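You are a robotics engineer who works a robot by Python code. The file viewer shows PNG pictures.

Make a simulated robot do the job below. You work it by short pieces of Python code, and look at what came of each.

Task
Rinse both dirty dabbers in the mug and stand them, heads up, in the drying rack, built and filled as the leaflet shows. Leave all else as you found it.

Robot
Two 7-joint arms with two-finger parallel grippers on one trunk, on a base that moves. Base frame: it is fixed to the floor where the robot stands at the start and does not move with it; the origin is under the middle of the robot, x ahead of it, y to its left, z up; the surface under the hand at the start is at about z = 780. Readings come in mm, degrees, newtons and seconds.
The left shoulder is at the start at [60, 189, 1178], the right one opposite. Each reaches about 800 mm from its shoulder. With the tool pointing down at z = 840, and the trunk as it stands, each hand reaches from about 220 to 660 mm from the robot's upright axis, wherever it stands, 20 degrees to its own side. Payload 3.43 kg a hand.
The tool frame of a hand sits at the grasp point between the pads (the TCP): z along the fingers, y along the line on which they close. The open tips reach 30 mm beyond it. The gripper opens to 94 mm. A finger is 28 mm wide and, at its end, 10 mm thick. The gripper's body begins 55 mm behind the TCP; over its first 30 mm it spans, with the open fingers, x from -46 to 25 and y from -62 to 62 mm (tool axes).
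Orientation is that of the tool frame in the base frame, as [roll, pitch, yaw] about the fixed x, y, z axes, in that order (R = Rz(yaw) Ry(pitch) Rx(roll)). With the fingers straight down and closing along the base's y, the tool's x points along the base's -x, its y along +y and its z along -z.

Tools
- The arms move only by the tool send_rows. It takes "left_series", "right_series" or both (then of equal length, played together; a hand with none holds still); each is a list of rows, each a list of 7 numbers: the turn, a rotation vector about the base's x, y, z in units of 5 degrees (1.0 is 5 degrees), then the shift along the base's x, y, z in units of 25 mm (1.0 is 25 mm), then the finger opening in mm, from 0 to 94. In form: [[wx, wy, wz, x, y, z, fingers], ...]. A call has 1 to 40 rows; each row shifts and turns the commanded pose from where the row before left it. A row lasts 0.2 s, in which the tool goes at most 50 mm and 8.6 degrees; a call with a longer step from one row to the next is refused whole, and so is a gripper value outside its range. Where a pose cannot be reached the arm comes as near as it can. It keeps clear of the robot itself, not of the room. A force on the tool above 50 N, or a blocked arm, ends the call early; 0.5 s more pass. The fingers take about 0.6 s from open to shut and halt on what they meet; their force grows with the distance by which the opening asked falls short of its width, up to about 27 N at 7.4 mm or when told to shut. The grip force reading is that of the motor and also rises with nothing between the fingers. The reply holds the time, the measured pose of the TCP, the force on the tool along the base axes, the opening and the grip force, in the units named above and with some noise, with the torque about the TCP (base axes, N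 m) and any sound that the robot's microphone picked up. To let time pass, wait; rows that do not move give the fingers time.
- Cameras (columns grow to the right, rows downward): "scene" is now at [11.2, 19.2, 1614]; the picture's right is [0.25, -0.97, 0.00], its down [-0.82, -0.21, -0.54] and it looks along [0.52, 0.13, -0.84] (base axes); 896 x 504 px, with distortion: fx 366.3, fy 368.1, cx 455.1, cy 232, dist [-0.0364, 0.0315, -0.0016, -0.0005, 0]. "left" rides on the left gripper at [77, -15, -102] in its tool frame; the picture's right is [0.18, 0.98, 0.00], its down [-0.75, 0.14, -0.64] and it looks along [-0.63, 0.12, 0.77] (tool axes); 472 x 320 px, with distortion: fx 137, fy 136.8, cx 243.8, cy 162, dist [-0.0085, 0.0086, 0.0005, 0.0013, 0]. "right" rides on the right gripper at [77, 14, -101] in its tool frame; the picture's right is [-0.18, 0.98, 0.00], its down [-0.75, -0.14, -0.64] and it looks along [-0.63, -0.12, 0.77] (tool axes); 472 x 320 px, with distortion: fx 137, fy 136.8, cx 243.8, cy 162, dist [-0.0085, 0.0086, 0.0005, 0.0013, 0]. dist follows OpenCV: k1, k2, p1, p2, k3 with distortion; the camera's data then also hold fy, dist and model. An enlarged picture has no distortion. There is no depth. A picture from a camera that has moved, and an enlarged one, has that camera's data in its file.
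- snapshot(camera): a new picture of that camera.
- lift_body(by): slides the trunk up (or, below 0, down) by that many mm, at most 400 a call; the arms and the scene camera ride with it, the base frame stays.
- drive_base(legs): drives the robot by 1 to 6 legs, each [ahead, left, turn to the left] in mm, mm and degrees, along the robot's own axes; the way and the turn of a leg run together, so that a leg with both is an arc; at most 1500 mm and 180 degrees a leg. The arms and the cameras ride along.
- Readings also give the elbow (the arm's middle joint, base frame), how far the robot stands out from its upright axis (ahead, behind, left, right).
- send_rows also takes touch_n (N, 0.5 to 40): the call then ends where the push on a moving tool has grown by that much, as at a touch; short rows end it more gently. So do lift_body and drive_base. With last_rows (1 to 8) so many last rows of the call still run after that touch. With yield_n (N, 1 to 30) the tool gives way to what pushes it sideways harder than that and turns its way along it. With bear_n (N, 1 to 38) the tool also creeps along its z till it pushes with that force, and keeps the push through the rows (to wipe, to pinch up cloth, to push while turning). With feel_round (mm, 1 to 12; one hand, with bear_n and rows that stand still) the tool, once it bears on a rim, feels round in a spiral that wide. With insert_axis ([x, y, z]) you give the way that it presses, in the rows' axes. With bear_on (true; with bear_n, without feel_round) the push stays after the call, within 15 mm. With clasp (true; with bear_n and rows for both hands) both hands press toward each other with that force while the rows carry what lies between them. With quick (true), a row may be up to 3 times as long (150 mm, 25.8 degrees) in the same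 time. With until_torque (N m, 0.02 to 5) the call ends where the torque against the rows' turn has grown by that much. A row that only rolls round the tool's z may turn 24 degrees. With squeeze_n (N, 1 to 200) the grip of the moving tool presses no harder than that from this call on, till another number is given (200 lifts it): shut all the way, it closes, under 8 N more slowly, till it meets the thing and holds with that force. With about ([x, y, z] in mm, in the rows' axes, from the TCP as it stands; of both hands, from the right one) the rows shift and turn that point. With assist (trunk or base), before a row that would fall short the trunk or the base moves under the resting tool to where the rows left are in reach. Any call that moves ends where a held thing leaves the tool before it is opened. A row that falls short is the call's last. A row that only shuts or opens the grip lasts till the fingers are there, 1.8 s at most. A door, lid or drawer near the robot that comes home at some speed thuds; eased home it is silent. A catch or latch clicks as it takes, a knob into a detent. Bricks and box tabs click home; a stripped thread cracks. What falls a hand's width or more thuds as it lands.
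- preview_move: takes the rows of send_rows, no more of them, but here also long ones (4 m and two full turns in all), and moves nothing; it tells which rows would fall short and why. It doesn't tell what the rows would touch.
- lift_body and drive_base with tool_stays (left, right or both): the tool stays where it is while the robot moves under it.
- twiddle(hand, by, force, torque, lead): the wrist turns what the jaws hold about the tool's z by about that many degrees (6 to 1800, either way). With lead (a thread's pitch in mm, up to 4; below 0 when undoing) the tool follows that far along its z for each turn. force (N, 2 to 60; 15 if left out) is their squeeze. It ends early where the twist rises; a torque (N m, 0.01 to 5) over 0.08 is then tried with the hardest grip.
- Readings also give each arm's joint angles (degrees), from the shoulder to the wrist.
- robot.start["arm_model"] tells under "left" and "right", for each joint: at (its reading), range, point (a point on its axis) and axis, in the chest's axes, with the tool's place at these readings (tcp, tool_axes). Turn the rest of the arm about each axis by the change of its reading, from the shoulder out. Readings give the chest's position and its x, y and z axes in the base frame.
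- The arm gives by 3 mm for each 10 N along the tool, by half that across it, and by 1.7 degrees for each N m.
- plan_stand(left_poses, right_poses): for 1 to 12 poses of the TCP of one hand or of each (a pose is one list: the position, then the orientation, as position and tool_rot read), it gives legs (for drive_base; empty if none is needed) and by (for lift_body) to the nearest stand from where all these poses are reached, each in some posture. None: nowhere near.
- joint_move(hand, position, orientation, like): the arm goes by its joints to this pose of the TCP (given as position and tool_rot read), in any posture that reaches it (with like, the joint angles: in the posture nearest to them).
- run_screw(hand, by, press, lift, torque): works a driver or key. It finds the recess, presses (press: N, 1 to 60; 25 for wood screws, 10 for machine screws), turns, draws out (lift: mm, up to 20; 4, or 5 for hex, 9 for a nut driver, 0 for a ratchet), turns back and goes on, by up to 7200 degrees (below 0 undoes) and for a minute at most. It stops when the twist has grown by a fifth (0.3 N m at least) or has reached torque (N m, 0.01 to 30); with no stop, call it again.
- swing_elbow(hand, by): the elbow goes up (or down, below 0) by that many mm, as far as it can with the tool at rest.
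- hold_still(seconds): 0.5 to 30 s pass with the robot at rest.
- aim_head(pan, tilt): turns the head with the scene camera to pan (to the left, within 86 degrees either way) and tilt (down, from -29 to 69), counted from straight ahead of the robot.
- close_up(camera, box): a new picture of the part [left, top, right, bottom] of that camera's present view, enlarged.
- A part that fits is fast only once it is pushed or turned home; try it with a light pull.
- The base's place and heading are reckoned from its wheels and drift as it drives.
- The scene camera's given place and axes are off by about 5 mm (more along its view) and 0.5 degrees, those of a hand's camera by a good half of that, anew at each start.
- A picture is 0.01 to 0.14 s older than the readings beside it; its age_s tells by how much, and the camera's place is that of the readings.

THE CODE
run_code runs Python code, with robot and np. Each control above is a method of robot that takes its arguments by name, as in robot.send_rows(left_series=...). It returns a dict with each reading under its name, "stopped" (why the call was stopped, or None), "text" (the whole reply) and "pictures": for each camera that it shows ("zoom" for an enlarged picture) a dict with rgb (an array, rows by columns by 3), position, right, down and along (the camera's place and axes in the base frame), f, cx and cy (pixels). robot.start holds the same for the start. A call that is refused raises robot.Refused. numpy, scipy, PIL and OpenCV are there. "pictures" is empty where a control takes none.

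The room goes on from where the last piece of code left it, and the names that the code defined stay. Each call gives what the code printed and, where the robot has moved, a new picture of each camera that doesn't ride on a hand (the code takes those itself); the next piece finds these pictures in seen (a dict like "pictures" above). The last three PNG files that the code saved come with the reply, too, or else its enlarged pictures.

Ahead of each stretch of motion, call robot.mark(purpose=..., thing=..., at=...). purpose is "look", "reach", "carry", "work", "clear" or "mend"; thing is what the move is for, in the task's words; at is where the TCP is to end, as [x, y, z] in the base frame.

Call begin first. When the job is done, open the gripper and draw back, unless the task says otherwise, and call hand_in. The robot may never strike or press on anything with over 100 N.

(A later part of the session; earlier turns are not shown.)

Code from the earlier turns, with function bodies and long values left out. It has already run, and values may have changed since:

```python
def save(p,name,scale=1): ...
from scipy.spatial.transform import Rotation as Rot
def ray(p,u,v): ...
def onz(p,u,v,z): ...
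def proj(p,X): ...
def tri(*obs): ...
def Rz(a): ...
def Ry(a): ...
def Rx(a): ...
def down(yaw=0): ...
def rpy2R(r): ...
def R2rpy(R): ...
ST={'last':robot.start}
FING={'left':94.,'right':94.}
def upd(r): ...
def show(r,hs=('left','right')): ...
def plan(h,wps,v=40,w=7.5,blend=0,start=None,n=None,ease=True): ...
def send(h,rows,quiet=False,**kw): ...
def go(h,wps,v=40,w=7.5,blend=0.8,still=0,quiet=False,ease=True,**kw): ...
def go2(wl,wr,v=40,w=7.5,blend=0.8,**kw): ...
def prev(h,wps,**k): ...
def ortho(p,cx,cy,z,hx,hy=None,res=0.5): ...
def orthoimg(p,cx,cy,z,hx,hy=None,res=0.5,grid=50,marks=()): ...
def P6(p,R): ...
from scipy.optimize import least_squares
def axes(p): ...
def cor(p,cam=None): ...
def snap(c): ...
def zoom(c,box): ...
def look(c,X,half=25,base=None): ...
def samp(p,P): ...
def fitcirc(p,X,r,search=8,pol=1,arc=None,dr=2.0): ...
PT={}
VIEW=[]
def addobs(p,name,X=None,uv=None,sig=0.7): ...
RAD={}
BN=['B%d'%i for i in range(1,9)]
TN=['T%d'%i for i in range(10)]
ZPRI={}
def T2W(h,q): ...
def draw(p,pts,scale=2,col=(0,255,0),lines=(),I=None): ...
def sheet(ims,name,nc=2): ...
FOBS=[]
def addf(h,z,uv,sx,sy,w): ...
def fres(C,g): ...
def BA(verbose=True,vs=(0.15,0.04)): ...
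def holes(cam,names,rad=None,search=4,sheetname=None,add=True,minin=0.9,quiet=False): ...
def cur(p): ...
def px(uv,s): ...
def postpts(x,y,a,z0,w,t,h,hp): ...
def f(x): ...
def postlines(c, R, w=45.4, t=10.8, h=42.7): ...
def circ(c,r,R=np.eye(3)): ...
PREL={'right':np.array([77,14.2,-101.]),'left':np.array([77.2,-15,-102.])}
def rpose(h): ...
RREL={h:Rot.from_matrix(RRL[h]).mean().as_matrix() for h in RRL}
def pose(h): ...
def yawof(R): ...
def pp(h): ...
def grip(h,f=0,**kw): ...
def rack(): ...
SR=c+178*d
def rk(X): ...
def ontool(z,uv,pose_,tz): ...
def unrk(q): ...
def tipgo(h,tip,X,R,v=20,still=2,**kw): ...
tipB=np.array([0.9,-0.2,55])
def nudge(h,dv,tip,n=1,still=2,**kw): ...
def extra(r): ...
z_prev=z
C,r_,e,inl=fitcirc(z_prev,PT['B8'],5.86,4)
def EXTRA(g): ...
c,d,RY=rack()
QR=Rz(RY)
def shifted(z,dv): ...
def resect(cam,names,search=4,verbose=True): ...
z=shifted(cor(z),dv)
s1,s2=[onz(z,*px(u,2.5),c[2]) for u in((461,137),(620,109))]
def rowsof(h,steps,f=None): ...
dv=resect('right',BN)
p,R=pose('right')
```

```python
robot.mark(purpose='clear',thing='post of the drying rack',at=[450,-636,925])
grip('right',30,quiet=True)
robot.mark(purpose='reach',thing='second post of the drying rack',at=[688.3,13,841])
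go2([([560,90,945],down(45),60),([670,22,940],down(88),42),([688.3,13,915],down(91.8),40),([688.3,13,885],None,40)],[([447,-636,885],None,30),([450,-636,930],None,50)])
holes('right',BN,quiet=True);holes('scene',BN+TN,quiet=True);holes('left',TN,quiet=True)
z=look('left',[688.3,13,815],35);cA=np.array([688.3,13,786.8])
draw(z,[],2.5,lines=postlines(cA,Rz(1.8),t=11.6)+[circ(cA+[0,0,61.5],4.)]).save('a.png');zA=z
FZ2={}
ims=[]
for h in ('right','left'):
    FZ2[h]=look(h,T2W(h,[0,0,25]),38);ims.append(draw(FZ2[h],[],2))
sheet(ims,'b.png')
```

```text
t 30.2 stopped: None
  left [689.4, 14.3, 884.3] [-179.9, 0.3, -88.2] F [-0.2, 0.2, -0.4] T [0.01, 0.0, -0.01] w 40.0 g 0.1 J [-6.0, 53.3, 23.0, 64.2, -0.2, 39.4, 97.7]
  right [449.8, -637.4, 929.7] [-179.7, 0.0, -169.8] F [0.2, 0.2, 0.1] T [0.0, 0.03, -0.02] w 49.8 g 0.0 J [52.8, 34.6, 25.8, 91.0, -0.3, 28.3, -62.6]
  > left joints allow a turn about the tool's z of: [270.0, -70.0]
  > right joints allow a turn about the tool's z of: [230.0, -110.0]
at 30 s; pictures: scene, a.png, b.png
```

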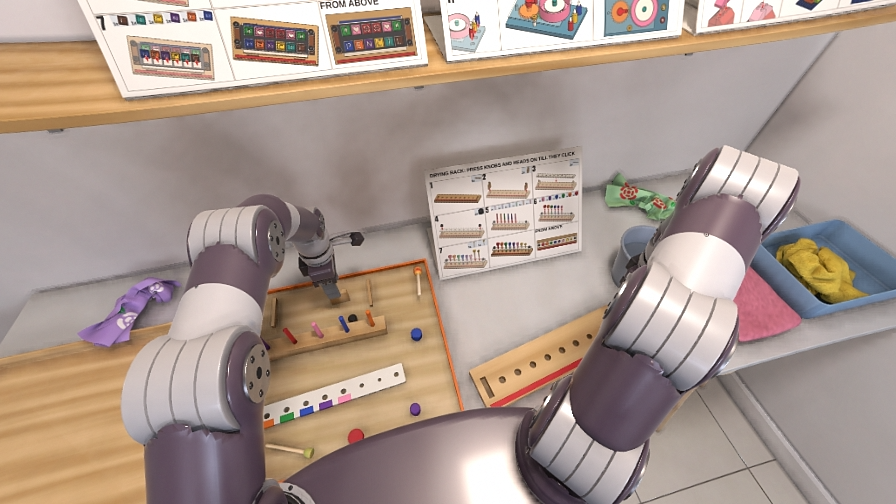

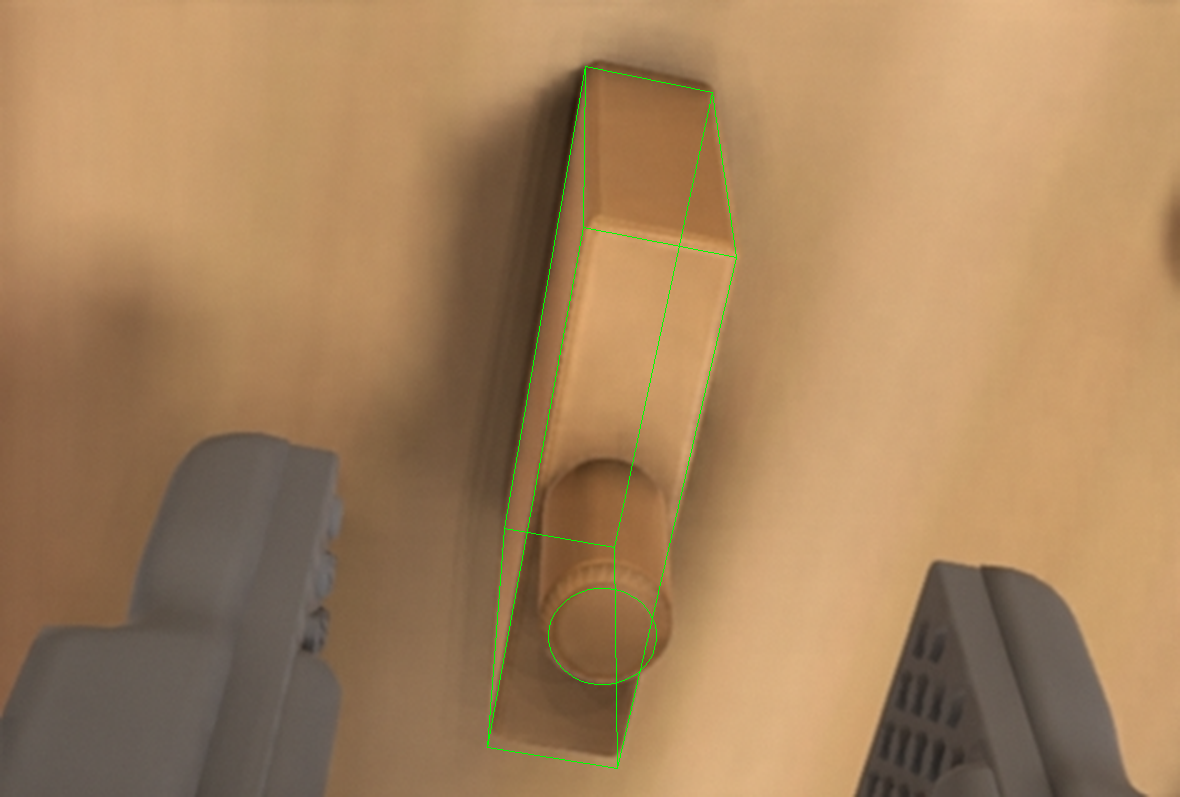

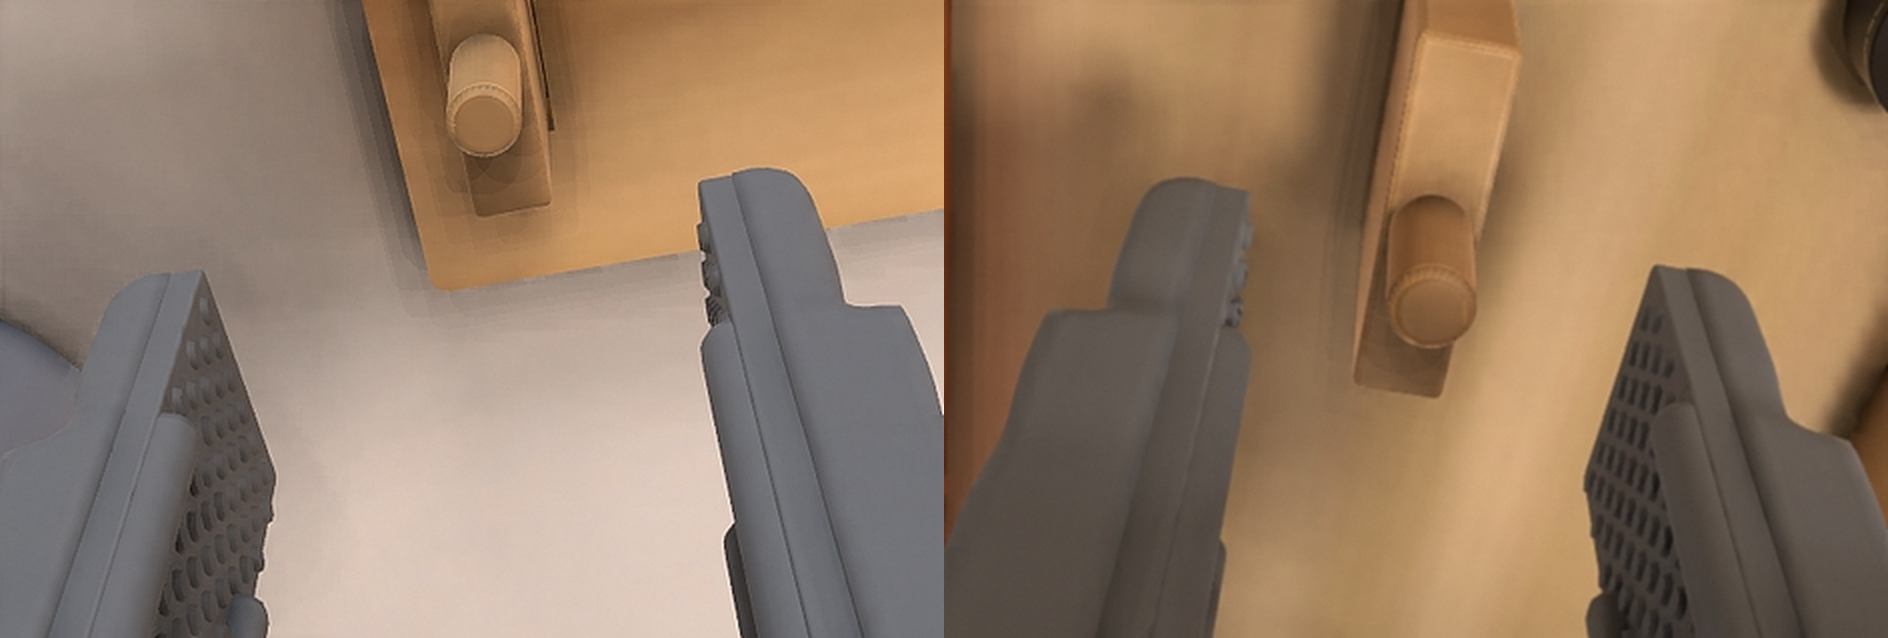

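```python
def addf(h,z,uv,sx,sy,w,s=2):
    o,dd=ray(z,*px(uv,s));FOBS.append((h,PREL[h],RREL[h],axes(z).T@dd,sx,sy,w))
for uv,sx,sy in(((203,269),1,-1),((275,476),-1,-1),((698,181),1,1)): addf('right',FZ2['right'],uv,sx,sy,50)
for uv,sx,sy in(((304,190),1,-1),((712,264),1,1),((641,475),-1,1)): addf('left',FZ2['left'],uv,sx,sy,40)
pA=onz(zA,*px((605,633),2.5),848.3);print(pA)
BA(vs=(0.8,0.05));c,d,RY=rack();QR=Rz(RY);print(c,RY)
pA=onz(cor(zA),*px((605,633),2.5),848.3);print(pA)
go('left',[([pA[0],pA[1],841.5],down(91.8),26)],v=20,still=1,quiet=True)
grip('left');pp('left')
SL=unrk([0,178,0])
wp=[([688,12,945],None),([600,-70,955],down(65)),([SL[0]+25,SL[1]+25,915],down(RY)),([SL[0],SL[1],885],None),([SL[0],SL[1],862],None)]
prev('left',wp)
```

```text
[688.2  12.6 848.3]
scene [3.73, -0.42, -3.8, 0.11, 0.21, -0.21] +- [1.3, 2.71, 1.29, 0.18, 0.08, 0.06]
left [-0.68, 1.69, 3.98, -0.11, 0.27, -0.18] +- [0.23, 0.45, 0.69, 0.14, 0.07, 0.05]
right [3.0, -0.14, -7.72, 0.51, -0.39, 0.12] +- [0.23, 0.5, 0.73, 0.15, 0.07, 0.05]
FG [13.86, 0.74, 30.07] fres 3.4 stands {0: [-2.46, 2.82, -0.05]} rms mm 0.05 max 0.29 (3, 'pegB') cost 66 n 288
view rms 0.36 0.01
[ 415.5 -460.4  800.9] 10.220591663900992
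[688.2  12.8 848.3]
t 32.4 stopped: None
  left [687.9, 12.6, 843.0] [179.8, -0.1, -88.3] F [0.3, -0.1, -1.4] T [0.03, 0.01, 0.01] w 10.8 g 27.7 J [-6.1, 59.7, 23.0, 60.2, 0.2, 37.2, 97.5]
  > left joints allow a turn about the tool's z of: [270.0, -70.0]
left true [686.9  11.5 841.9] yaw 91.77 z axis [-0.34, 0.0]
left hand would fall short: row 15, 16, 17 (row 15: the arm would meet the robot's body; short by 15.0 mm and 1.0 degrees; the last pose is in reach with the trunk moved by 50.0 mm; with assist the robot looks for a place from which the rows are in reach)
at 32 s; pictures: scene
```

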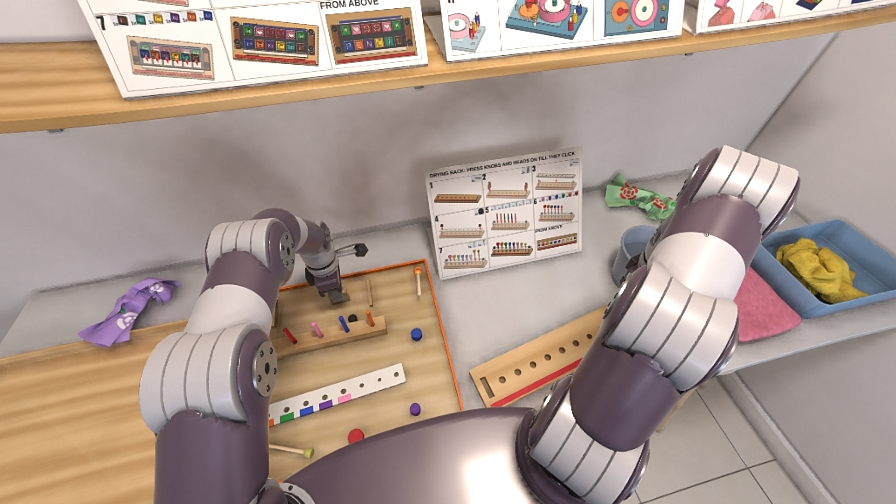

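```python
for yaw in (RY,RY-45,RY-90,RY+45,RY-180):
    for zz in (843,):
        print(yaw,zz,end=' ');prev('left',[([688,12,945],None),([600,-70,955],down(40)),([560,-100,955],down((40+yaw)/2)),([SL[0]+25,SL[1]+25,915],down(yaw)),([SL[0],SL[1],885],None),([SL[0],SL[1],zz],None)],v=60,w=14)
print(robot.plan_stand(left_poses=[P6([SL[0],SL[1],841],down(RY)),P6([SL[0],SL[1],900],down(RY))],right_poses=[P6([450,-636,930],down(RY))])['text'])
print(robot.plan_stand(left_poses=[P6([SL[0],SL[1],841],down(RY)),P6([355,246,820],down(0)),P6([590,245,880],down(0))],right_poses=[P6([450,-636,860],down(RY)),P6([452,81,818],down(94)),P6([415,-460,860],down(100)),P6([628,-10,820],down(0))])['text'])
```

```text
10.220591663900992 843 left hand would fall short: row 12, 13, 14 (row 12: the arm would meet the robot's body; short by 18.0 mm and 1.0 degrees; another posture of the arm reaches the last pose; with assist the robot looks for a place from which the rows are in reach)
-34.77940833609901 843 left hand would fall short: row 13, 14, 15 (row 13: the arm would meet the robot's body; short by 10.0 mm and 1.0 degrees; another posture of the arm reaches the last pose; with assist the robot looks for a place from which the rows are in reach)
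-79.77940833609901 843 every row is in reach
55.22059166390099 843 every row is in reach
-169.779408336099 843 every row is in reach
legs: []
by: 100.0
legs: [[0.0, 75.0, 0.0]]
by: -100.0
at 32 s; pictures: scene
```

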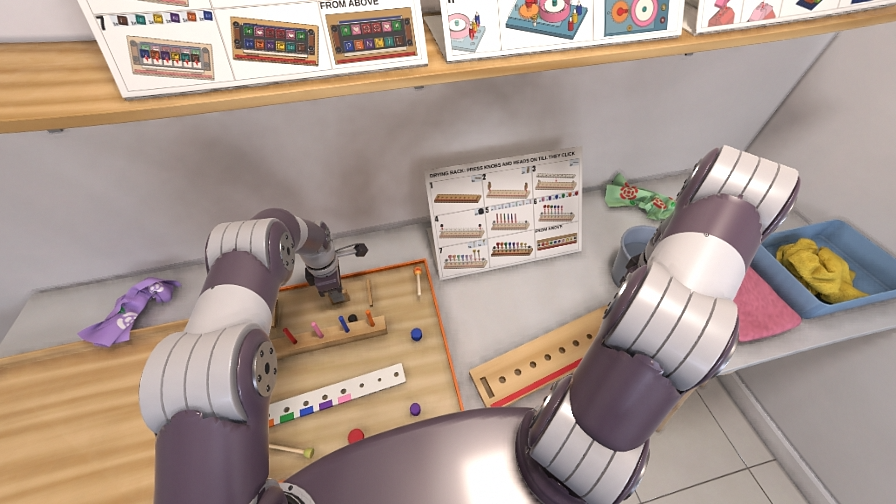

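```python
robot.mark(purpose='carry',thing='second post of the drying rack',at=[float(SL[0]),float(SL[1]),843])
r=upd(robot.lift_body(by=90));show(r)
wp=[([675,5,955],None),([590,-80,955],down(65)),([SL[0]+25,SL[1]+25,910],down(RY)),([SL[0],SL[1],885],None),([SL[0],SL[1],864],None)]
t=robot.preview_move(left_series=plan('left',wp+[([SL[0],SL[1],840],None)]))['text'];print(t)
if t.startswith('every'):
    go('left',wp,still=2);holes('left',BN,quiet=False)
    z=look('left',[SL[0],SL[1],808],28);save(z,'a.png',2.5)
```

```text
t 34.0 stopped: None
  left [688.8, 13.1, 932.5] [179.8, -0.1, -88.3] F [-0.2, 0.3, -0.9] T [0.0, -0.02, 0.0] w 10.8 g 27.3 J [-6.1, 59.5, 23.1, 60.2, 0.2, 37.2, 97.4]
  right [449.8, -638.3, 1019.5] [-179.6, -0.1, -169.9] F [-0.2, 0.2, 0.1] T [0.0, 0.0, 0.01] w 49.8 g 0.1 J [52.8, 34.7, 25.2, 91.3, -0.3, 28.4, -62.6]
every row is in reach
t 37.5 stopped: None
  left [386.2, -282.4, 866.0] [-179.7, 0.0, -169.8] F [-0.6, -0.4, 0.4] T [-0.01, 0.0, 0.03] w 10.8 g 26.7 J [-61.9, 53.7, 37.1, 73.9, 0.7, 14.8, 71.2]
  > left joints allow a turn about the tool's z of: [240.0, -100.0]
  left B1 [ 391.2 -323.8  800.9] d [ 0.5 -1.1  0. ] r 7.70
  left B2 [ 398.3 -363.   800.9] d [ 0.5 -1.   0. ] r 7.73
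  left B3 [ 405.4 -402.3  800.9] d [ 0.6 -1.   0. ] r 7.73
  left B4 [ 412.5 -441.7  800.9] d [ 0.6 -1.   0. ] r 7.72
  left B5 [ 419.5 -481.   800.9] d [ 0.5 -0.9  0. ] r 7.71
  left B6 [ 426.7 -520.3  800.9] d [ 0.5 -0.9  0. ] r 7.72
at 38 s; pictures: scene, a.png
```

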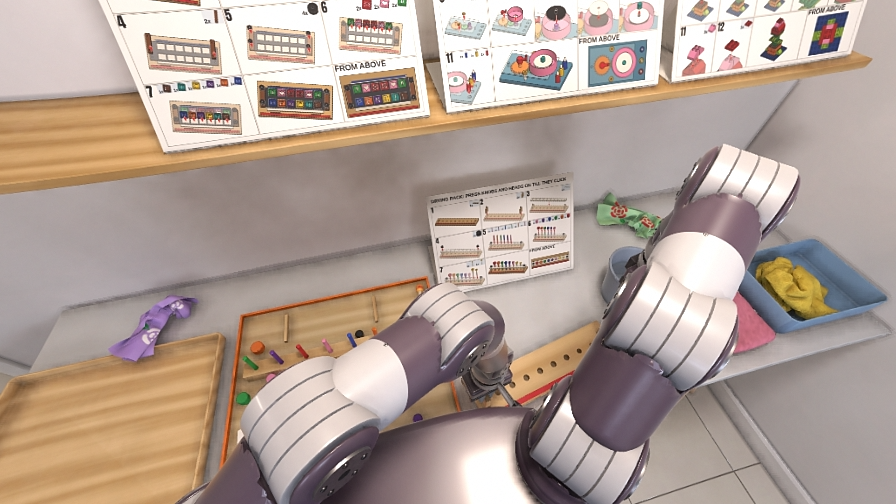

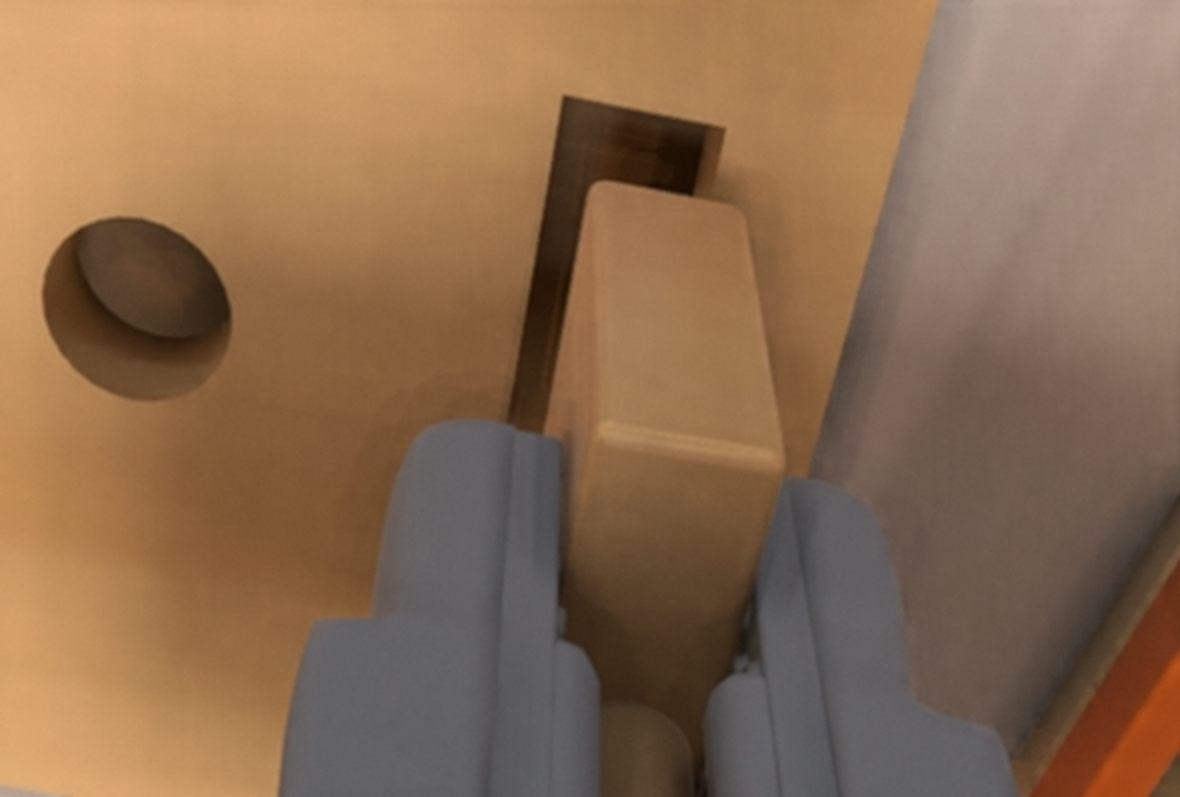

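```python
dv=resect('left',BN);p,R=pp('left');p=p+dv;z=shifted(cor(z),dv)
s1,s2=[onz(z,*px(u,2.5),c[2]) for u in((563,95),(726,128))];print('slot near corners',rk(s1),rk(s2))
for tzb in(54,55,56):
  for nm,us,tz in(('bottom',((590,178),(742,206)),tzb),('top',((597,428),(784,460)),tzb-42.7)):
    q=[ontool(z,px(u,2.5),(p,R),tz) for u in us];print(tzb,nm,q,[rk(p+R@x) for x in q])
```

```text
resect left ['B1', 'B2', 'B3', 'B4', 'B5', 'B6'] [-0.63, 1.09, 0.22, 0.01, 0.0, -0.0] maxres 1.2
left true [ 386.3 -283.3  865.5] yaw 10.27 z axis [0.04, -0.25]
slot near corners [-23.4 171.5   0. ] [-23.4 184.4   0. ]
54 bottom [array([23.4, -6.2, 54. ]), array([23.6,  5.3, 54. ])] [array([-21.2, 174.2,  10.9]), array([-21.3, 185.7,  10.8])]
54 top [array([23.4, -5.6, 11.3]), array([23.5,  5.5, 11.3])] [array([-21.2, 174.9,  53.6]), array([-21.3, 186.1,  53.5])]
55 bottom [array([23.1, -6.1, 55. ]), array([23.2,  5.4, 55. ])] [array([-20.9, 174.2,   9.9]), array([-21. , 185.8,   9.8])]
55 top [array([23. , -5.5, 12.3]), array([23.1,  5.7, 12.3])] [array([-20.7, 175. ,  52.6]), array([-20.9, 186.2,  52.5])]
56 bottom [array([22.8, -6.1, 56. ]), array([22.9,  5.6, 56. ])] [array([-20.6, 174.3,   8.9]), array([-20.7, 185.9,   8.8])]
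56 top [array([22.5, -5.5, 13.3]), array([22.6,  5.9, 13.3])] [array([-20.3, 175.1,  51.6]), array([-20.4, 186.4,  51.5])]
at 38 s; pictures: 403_zoom.png, 404_zoom.png, 405_zoom.png
```

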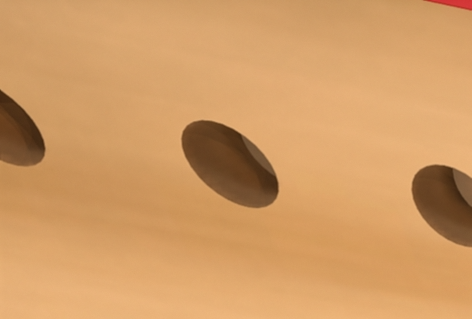

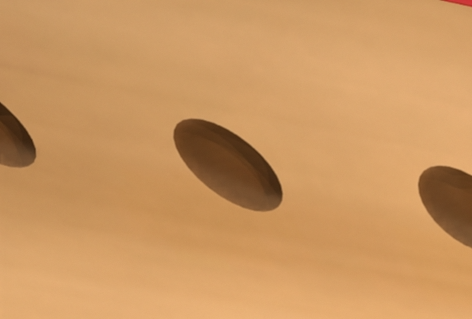

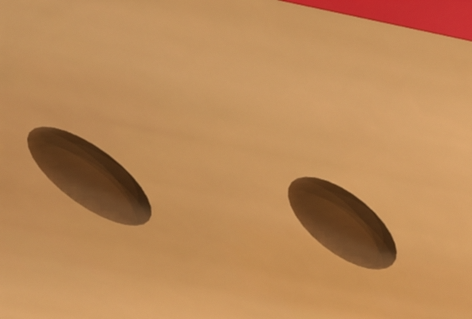

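```python
tipA=np.array([0.4,-0.3,55])
r=send('left',rowsof('left',[(QR@[-1.7,-2.1,-5],2),([0,0,-3],1),([0,0,-6],3),([0,0,-13],4)]),touch_n=5)
dv=resect('left',BN);p,R=pose('left');print('tip',rk(p+dv+R@tipA))
save(look('left',[SL[0],SL[1],805],25),'a.png',2)
```

```text
t 39.0 stopped: stopped in row 5 (left hand): the force on the tool changed by as much as was asked; the commanded pose now lies on the row's line, as far along as the tool got
  left [385.4, -285.8, 855.1] [-179.7, 0.0, -169.8] F [-0.8, 0.0, 0.3] T [-0.01, -0.01, -0.02] w 10.8 g 26.9 J [-62.2, 55.9, 36.7, 72.1, 0.7, 14.9, 71.6]
  > left joints allow a turn about the tool's z of: [240.0, -100.0]
  > stopped in row 5 (left hand): the force on the tool changed by as much as was asked; the commanded pose now lies on the row's line, as far along as the tool got
 resect left ['B1', 'B2', 'B3', 'B4', 'B5'] [0.78, -0.68, 0.05, -0.02, -0.01, 0.03] maxres 0.9
tip [  0.4 177.2   0.3]
at 39 s; pictures: scene, a.png
```

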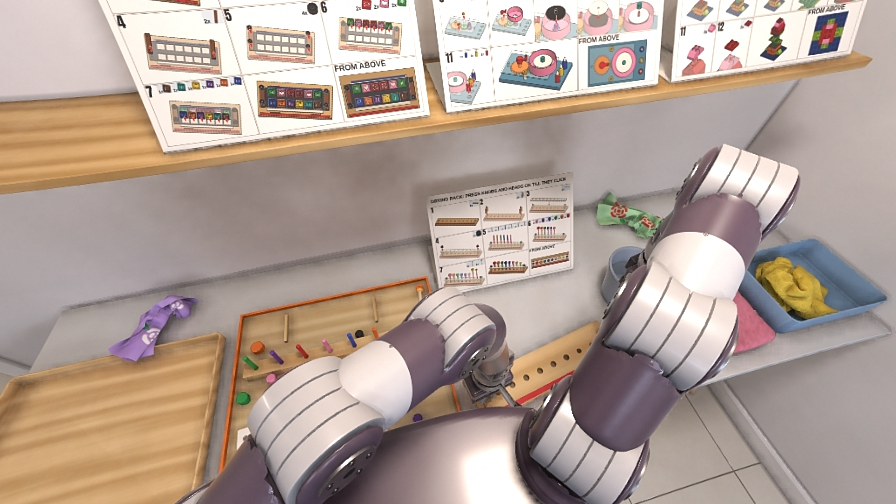

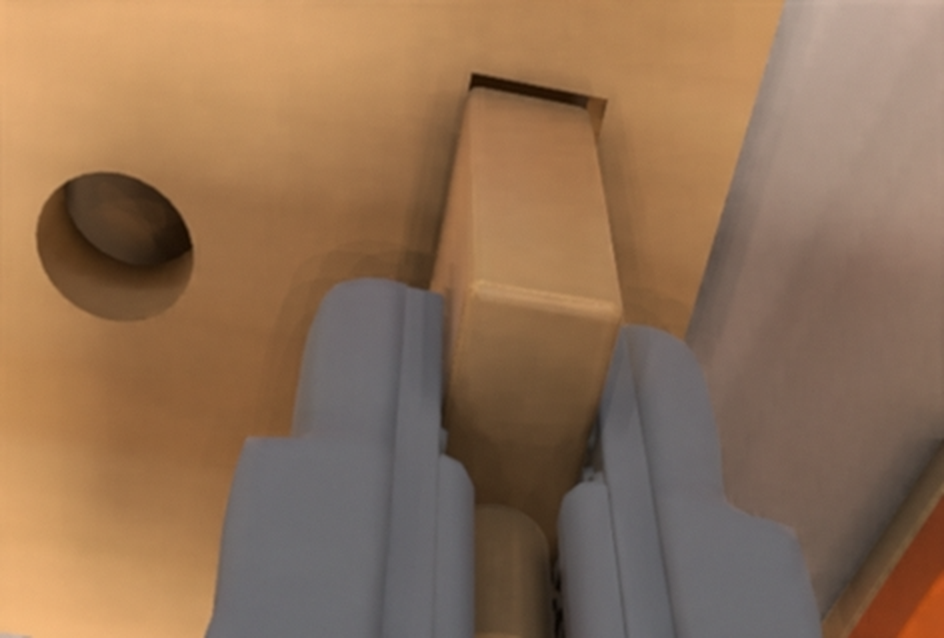

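```python
r=send('left',rowsof('left',[(QR@[-0.8,0.75,0.3],1),([0,0,0],1),([0,0,-4],2),([0,0,-13],4)]),touch_n=6)
dv=resect('left',BN);p,R=pose('left');print('tip',rk(p+dv+R@tipA))
save(look('left',[SL[0],SL[1],805],25),'a.png',2)
```

```text
t 41.4 stopped: stopped in row 8 (left hand): the force on the tool changed by as much as was asked; the commanded pose now lies on the row's line, as far along as the tool got
  left [383.9, -284.1, 843.3] [-179.6, -0.1, -169.9] F [0.5, -0.4, -0.4] T [-0.06, 0.01, 0.03] w 10.8 g 26.3 J [-62.3, 58.3, 36.7, 70.5, 0.9, 14.0, 71.5]
  > left joints allow a turn about the tool's z of: [240.0, -100.0]
  > stopped in row 8 (left hand): the force on the tool changed by as much as was asked; the commanded pose now lies on the row's line, as far along as the tool got
 resect left ['B1', 'B2', 'B3', 'B4', 'B5'] [1.48, 0.18, 0.64, 0.01, -0.01, -0.02] maxres 1.6
tip [ -0.7 178.2 -13.1]
at 41 s; pictures: scene, a.png
```

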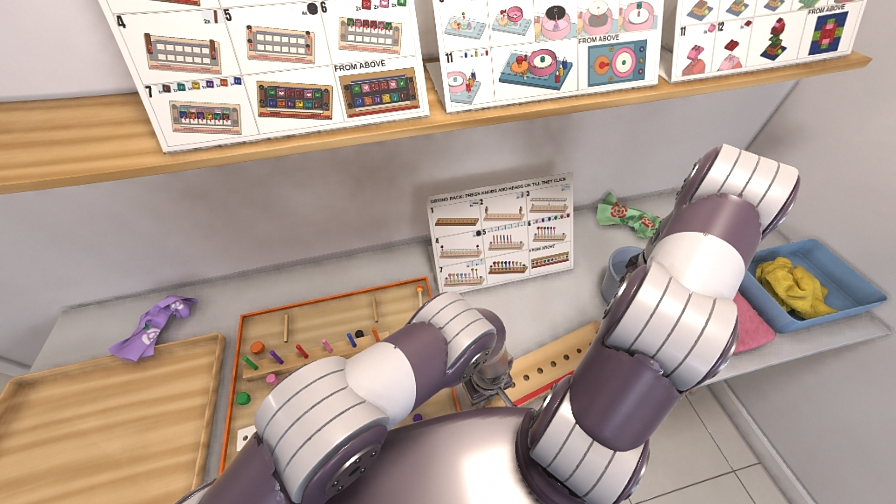

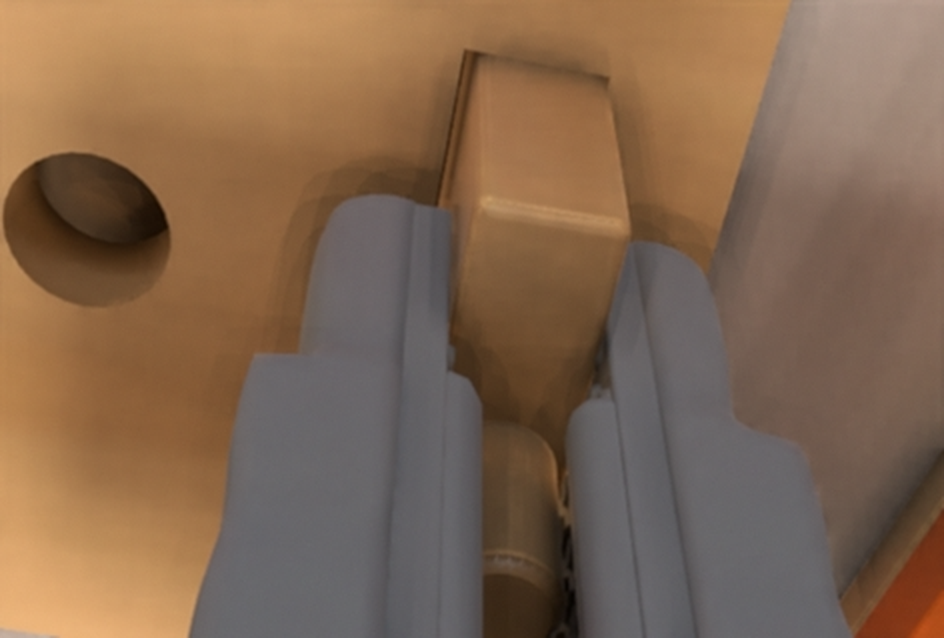

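```python
robot.mark(purpose='clear',thing='second post of the drying rack',at=[385,-285,900])
grip('left',30,quiet=True)
robot.mark(purpose='reach',thing='knob of the drying rack',at=[352,246,820])
wp=[([385,-284,895],None,30),([400,-220,935],down(10),40),([400,60,945],down(10),50),([352,246,930],down(10),50)]
prev('left',wp);go('left',wp)
holes('scene',BN+TN,quiet=True);holes('left',TN,quiet=True);holes('right',BN,quiet=True)
PL=unrk([0,178,48.5]);PR=unrk([0,-178,48.5])
zz=[look('scene',PL,15),look('right',PL,15),look('right',PR,15)]
sheet([orthoimg(z,P[0],P[1],P[2],10,10,0.05,2) for z,P in zip(zz,(PL,PL,PR))],'a.png',3)
```

```text
every row is in reach
t 45.6 stopped: None
  left [351.0, 244.2, 931.2] [-179.7, 0.0, -170.4] F [0.1, 0.3, -0.2] T [0.03, 0.03, -0.02] w 49.8 g 0.1 J [50.3, 22.9, 56.8, 105.2, -3.3, -4.7, -37.6]
  > left joints allow a turn about the tool's z of: [290.0, -360.0]
at 46 s; pictures: scene, a.png
```

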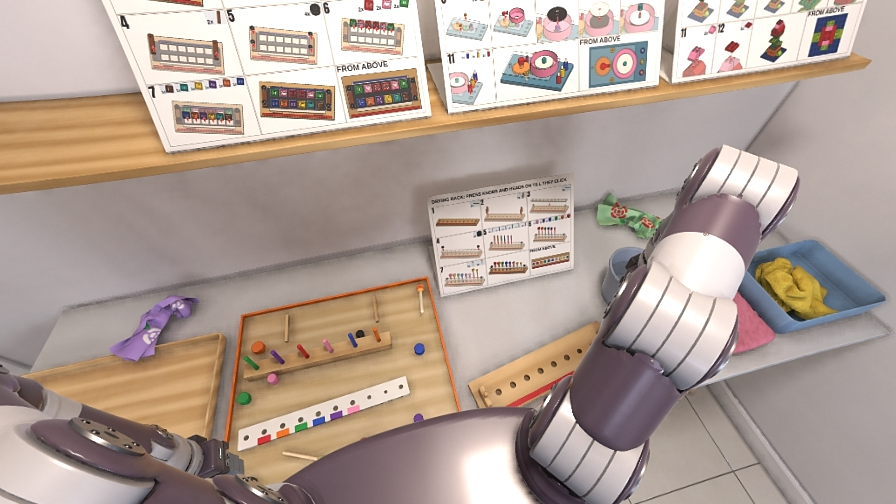

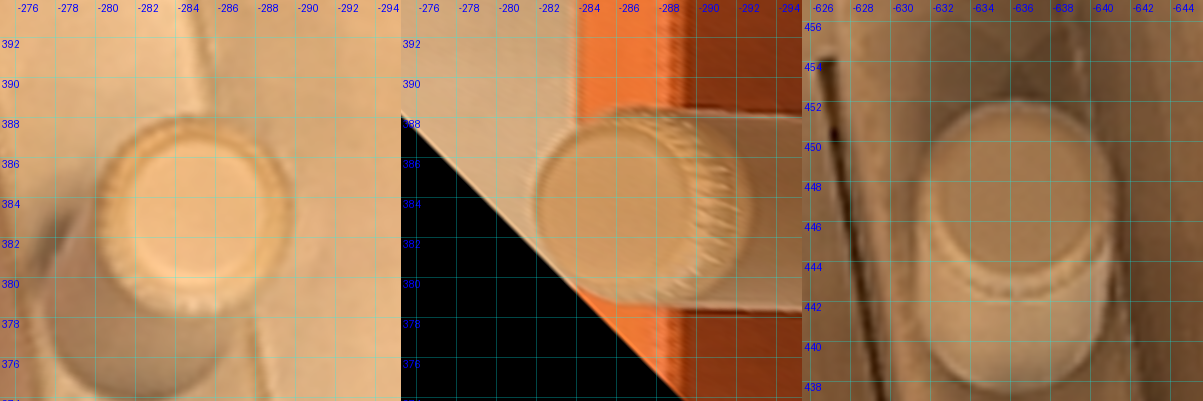

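```python
def oz(P,u,v,half=10,res=0.05): return np.array([P[0]+half-v*res,P[1]+half-u*res,P[2]])
addobs(zz[0],'PL',oz(PL,196,213),sig=1);addobs(zz[1],'PL',oz(PL,614-401,209),sig=1.5);addobs(zz[2],'PR',oz(PR,1015-802,192),sig=1)
ZPRI['PR']=(849,0.3)
BA(vs=(0.8,0.05));c,d,RY=rack();QR=Rz(RY);print(c,RY,PT['PL'],PT['PR'],rk(PT['PL']),rk(PT['PR']))
V2=[zoom('scene',b) for b in ([225,315,375,400],[310,275,460,360])]
TB=np.mean([PT[n] for n in TN[1:9]],0);dd=PT['T9']-PT['T0'];TY=np.degrees(np.arctan2(dd[0],-dd[1]));print(TB,TY,np.linalg.norm(dd))
for y in (TY+90,TY-90):
    wp=[([450,-300,980],down(y*.5),60),([TB[0],TB[1]-30,900],down(y),62),([TB[0],TB[1],860],None,62),([TB[0],TB[1],818],None,62),([TB[0],TB[1],900],None),([c[0],c[1],900],down(y-TY+RY)),([c[0],c[1],860],None)]
    prev('right',wp,v=80,w=15)
```

```text
scene [3.65, -0.72, -3.98, 0.1, 0.21, -0.2] +- [1.22, 2.57, 1.25, 0.17, 0.07, 0.05]
left [-0.58, 1.76, 3.94, -0.09, 0.23, -0.18] +- [0.21, 0.44, 0.68, 0.13, 0.07, 0.05]
right [2.98, -0.09, -7.75, 0.52, -0.38, 0.14] +- [0.22, 0.48, 0.72, 0.14, 0.07, 0.05]
FG [13.87, 0.75, 30.08] fres 3.5 stands {0: [-2.32, 2.97, -0.05]} rms mm 0.05 max 0.27 (3, 'pegB') cost 76 n 372
view rms 0.43 0.011
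[ 415.6 -460.4  800.8] 10.212105485852454 [ 383.3 -284.9  849.5] [ 447.4 -636.   849. ] [ -0.7 178.5  48.8] [   0.2 -178.4   48.2]
[452.7  80.8 794.5] 3.7813252068411662 356.08164766994423
every row is in reach
every row is in reach
at 46 s; pictures: scene, 480_zoom.png, 481_zoom.png
```

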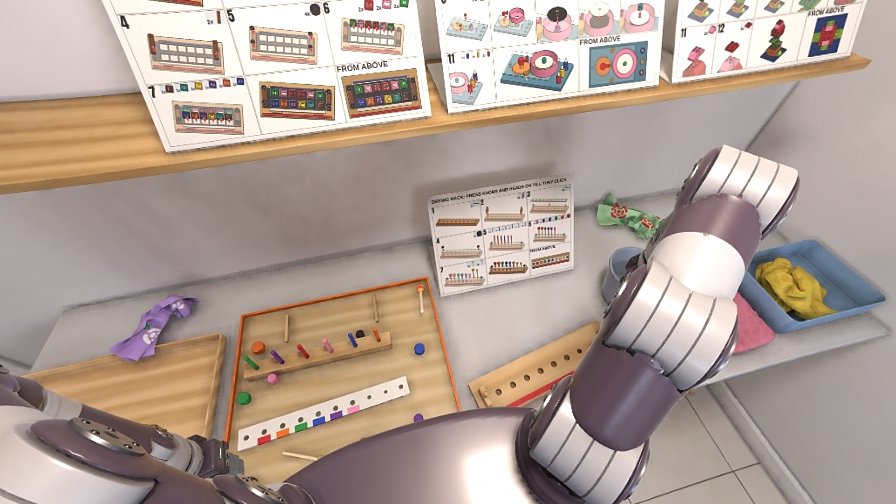

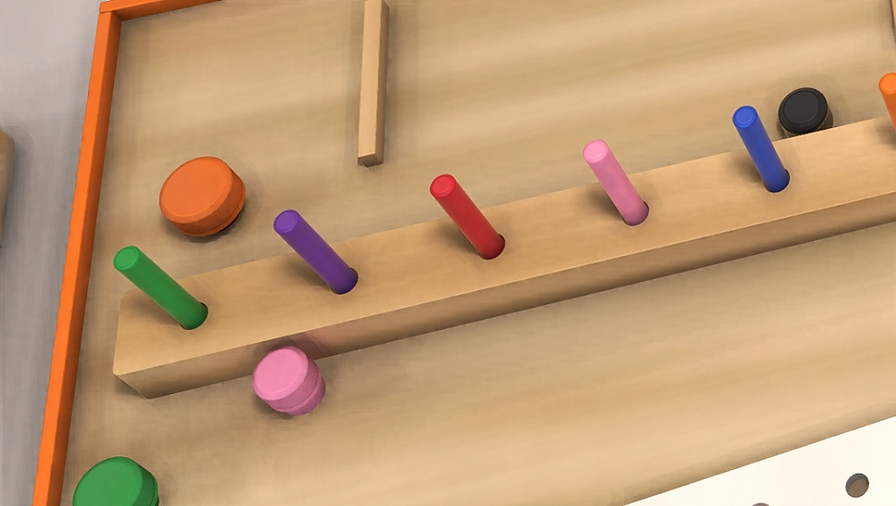

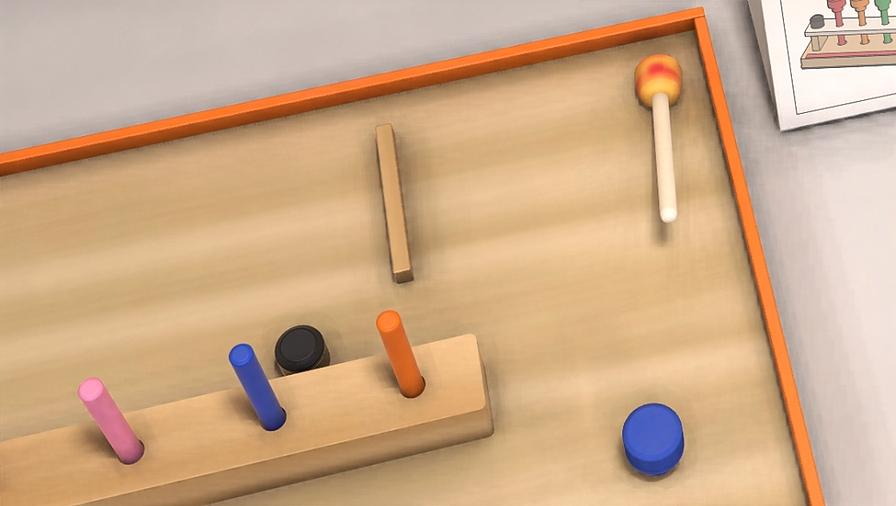

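```python
robot.mark(purpose='reach',thing='top bar of the drying rack',at=[float(TB[0]),float(TB[1]),819])
go('right',[([460,-300,975],down(50),60),([TB[0],TB[1]-25,895],down(TY+90),60),([TB[0],TB[1],870],None,60),([TB[0],TB[1],845],None,60)],still=2)
dv=resect('right',TN);p,R=pp('right');print(p+dv)
holes('scene',BN+TN,quiet=True);holes('right',TN,quiet=True)
zp=look('scene',PT['PR'],15);zb=look('right',[TB[0],TB[1]-30,794],40)
sheet([orthoimg(zp,*PT['PR'],10,10,0.05,2),orthoimg(shifted(zb,dv),TB[0],TB[1]-20,794.5,40,40,0.12,10)],'a.png')
```

```text
t 51.0 stopped: None
  right [452.7, 80.4, 842.9] [-180.0, 0.1, -86.4] F [-0.3, -0.6, -0.2] T [0.01, 0.04, -0.01] w 60.0 g 0.0 J [-57.3, 68.9, 28.5, 53.1, 0.1, 29.3, -36.2]
  > right joints allow a turn about the tool's z of: [200.0, -130.0]
 resect right ['T3', 'T4', 'T5', 'T6', 'T7'] [-0.7, 1.23, -0.9, 0.01, 0.01, 0.03] maxres 1.4
right true [453.   80.9 843.3] yaw 93.62 z axis [0.15, 0.13]
[452.3  82.1 842.4]
at 51 s; pictures: scene, a.png
```

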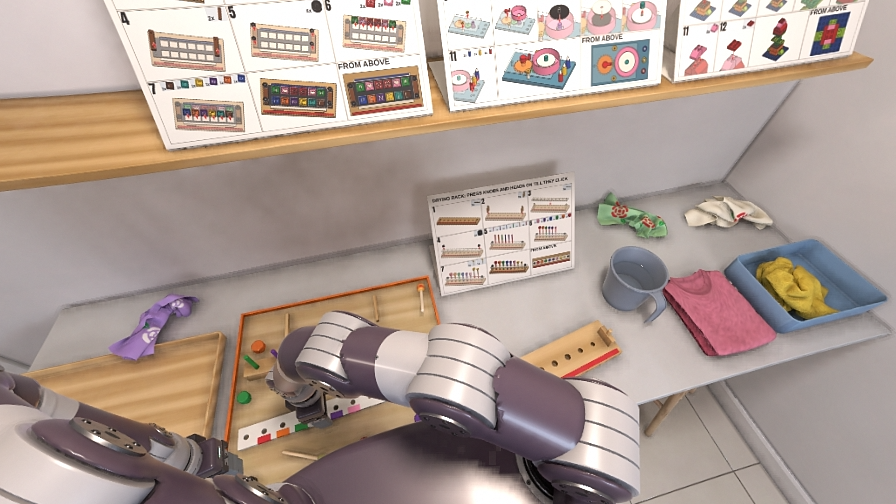

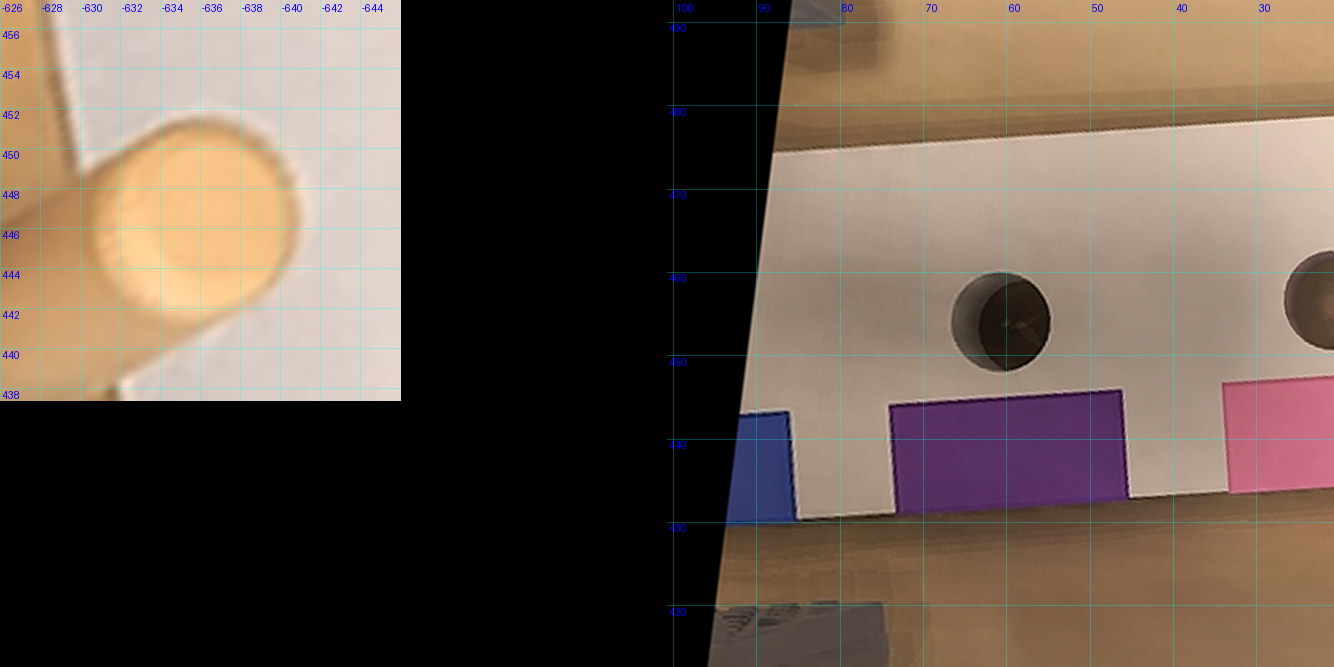

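```python
addobs(zp,'PR',oz(PT['PR'],219,207),sig=1.2)
BA(vs=(0.8,0.05),verbose=False);c,d,RY=rack();QR=Rz(RY);print(rk(PT['PL']),rk(PT['PR']))
TB=np.mean([PT[n] for n in TN[1:9]],0);dv=resect('right',TN);p,R=pose('right');p=p+dv
send('right',rowsof('right',[([TB[0]-p[0],TB[1]-p[1],-12],1),([0,0,TB[2]+23.7-p[2]+12],2),([0,0,0],1)],56),quiet=True)
dv=resect('right',TN);p,R=pose('right');print(p+dv,TB)
grip('right')
p,R=pose('right');b=snap('right');BARH={}
for n in ('T5','T6','T7'):
    z=look('right',PT[n],15,b);C,r_,e,inl=fitcirc(z,PT[n],RAD[n],4);print(n,C-PT[n],r_,inl,R.T@(C-p))
```

```text
[ -0.7 178.4  48.8] [  -0.1 -178.5   48.8]
 resect right ['T3', 'T4', 'T5', 'T6', 'T7'] [-0.49, 0.78, -0.6, 0.01, 0.0, 0.02] maxres 0.9
 resect right ['T4', 'T5', 'T6', 'T7'] [-1.74, -0.33, 0.05, 0.01, 0.01, -0.05] maxres 1.9
[451.8  79.7 819. ] [453.   80.7 794.2]
t 53.0 stopped: None
  right [451.7, 79.5, 819.8] [179.8, 0.0, -86.3] F [-1.0, -0.1, 3.3] T [0.12, 0.09, 0.05] w 43.2 g 27.2 J [-57.2, 73.8, 27.2, 49.7, 0.4, 29.3, -36.6]
  > right joints allow a turn about the tool's z of: [200.0, -130.0]
T5 [-0.2  0.4  0. ] 5.9536994963622325 1.0 [19.3 -0.  25.1]
T6 [-0.2  0.4  0. ] 5.9583534513990495 1.0 [59.3 -0.  25.1]
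T7 [-0.2  0.4  0. ] 4.764847279552977 1.0 [99.3 -0.1 25.1]
at 53 s; pictures: scene, 556_zoom.png, 557_zoom.png, 558_zoom.png
```

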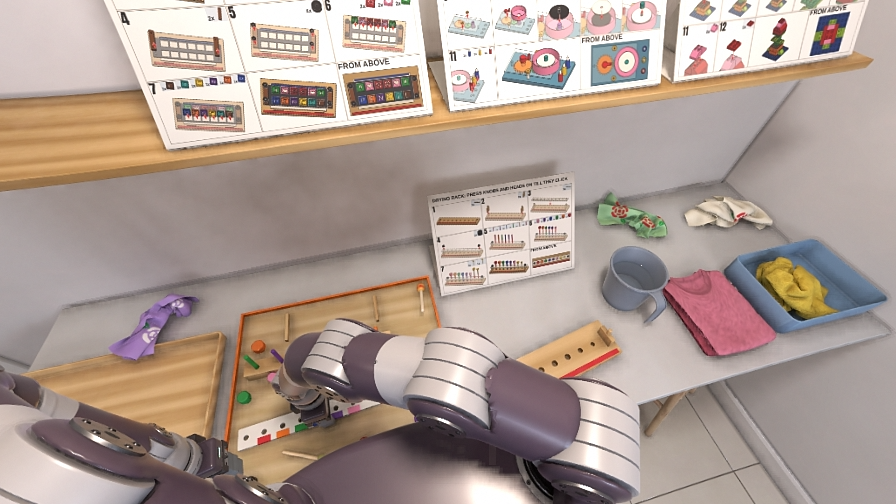

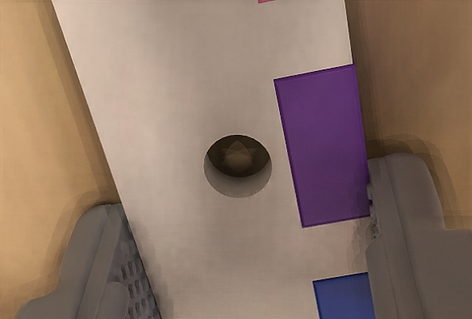

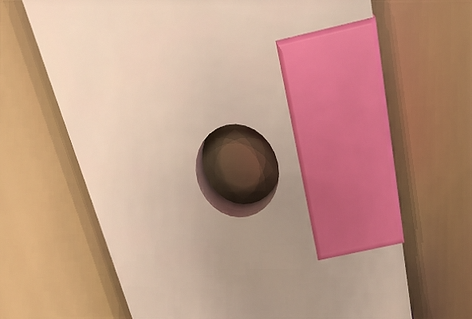

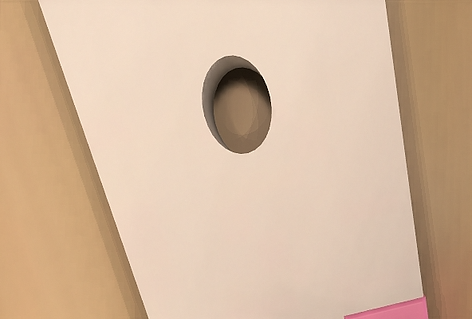

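```python
TPT={n:PT[n].copy() for n in TN}
mid=(PT['PL']+PT['PR'])/2;dd=PT['PR']-PT['PL'];PY=np.degrees(np.arctan2(dd[0],-dd[1]));print(mid,PY)
barc=np.array([-0.7,0,24.8]);Rb=down(PY+90);tgt=mid+[0,0,8+9]-Rb@barc;print(tgt)
robot.mark(purpose='carry',thing='top bar of the drying rack',at=[float(tgt[0]),float(tgt[1]),863])
go('right',[([452,78,880],None),([445,0,912],None),([tgt[0],tgt[1]+15,912],Rb),([tgt[0],tgt[1],tgt[2]],None)],v=30,still=2)
save(snap('right'),'a.png',2)
dv=resect('right',BN);p,R=pp('right');print(rk(p+dv))
b=snap('right')
for n,x in (('T5',19.3),('T6',59.3),('T7',99.3)):
    X=p+R@[x,0,25.1];z=look('right',X,15,b);C,r_,e,inl=fitcirc(z,X,RAD[n],4,pol=0);print(n,r_,inl,R.T@(C-p))
z=look('scene',PT['PL'],45);save(z,'b.png',1.5)
```

```text
[ 415.5 -460.6  849.1] 10.308512668784392
[ 415.6 -461.3  890.9]
t 58.7 stopped: None
  right [413.7, -465.3, 890.7] [-179.9, 0.3, -79.8] F [-0.4, 0.1, -1.3] T [-0.02, 0.0, 0.0] w 43.4 g 26.9 J [35.9, 28.3, 62.3, 91.0, -8.7, -1.6, -127.2]
  > right joints allow a turn about the tool's z of: [360.0, -200.0]
 resect right [] [0.0, 0.0, 0.0, 0.0, 0.0, 0.0] maxres 0.0
right true [ 415.5 -463.7  892.3] yaw 100.22 z axis [0.1, 0.21]
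[-0.9 -3.1 92.1]
T5 5.908699514714621 0.8333333333333334 [19.6 -0.1 25.1]
T6 5.956055640854069 0.8333333333333334 [59.4 -0.1 25.1]
T7 4.737254363854625 0.8666666666666667 [99.5 -0.1 25.1]
at 59 s; pictures: scene, a.png, b.png
```

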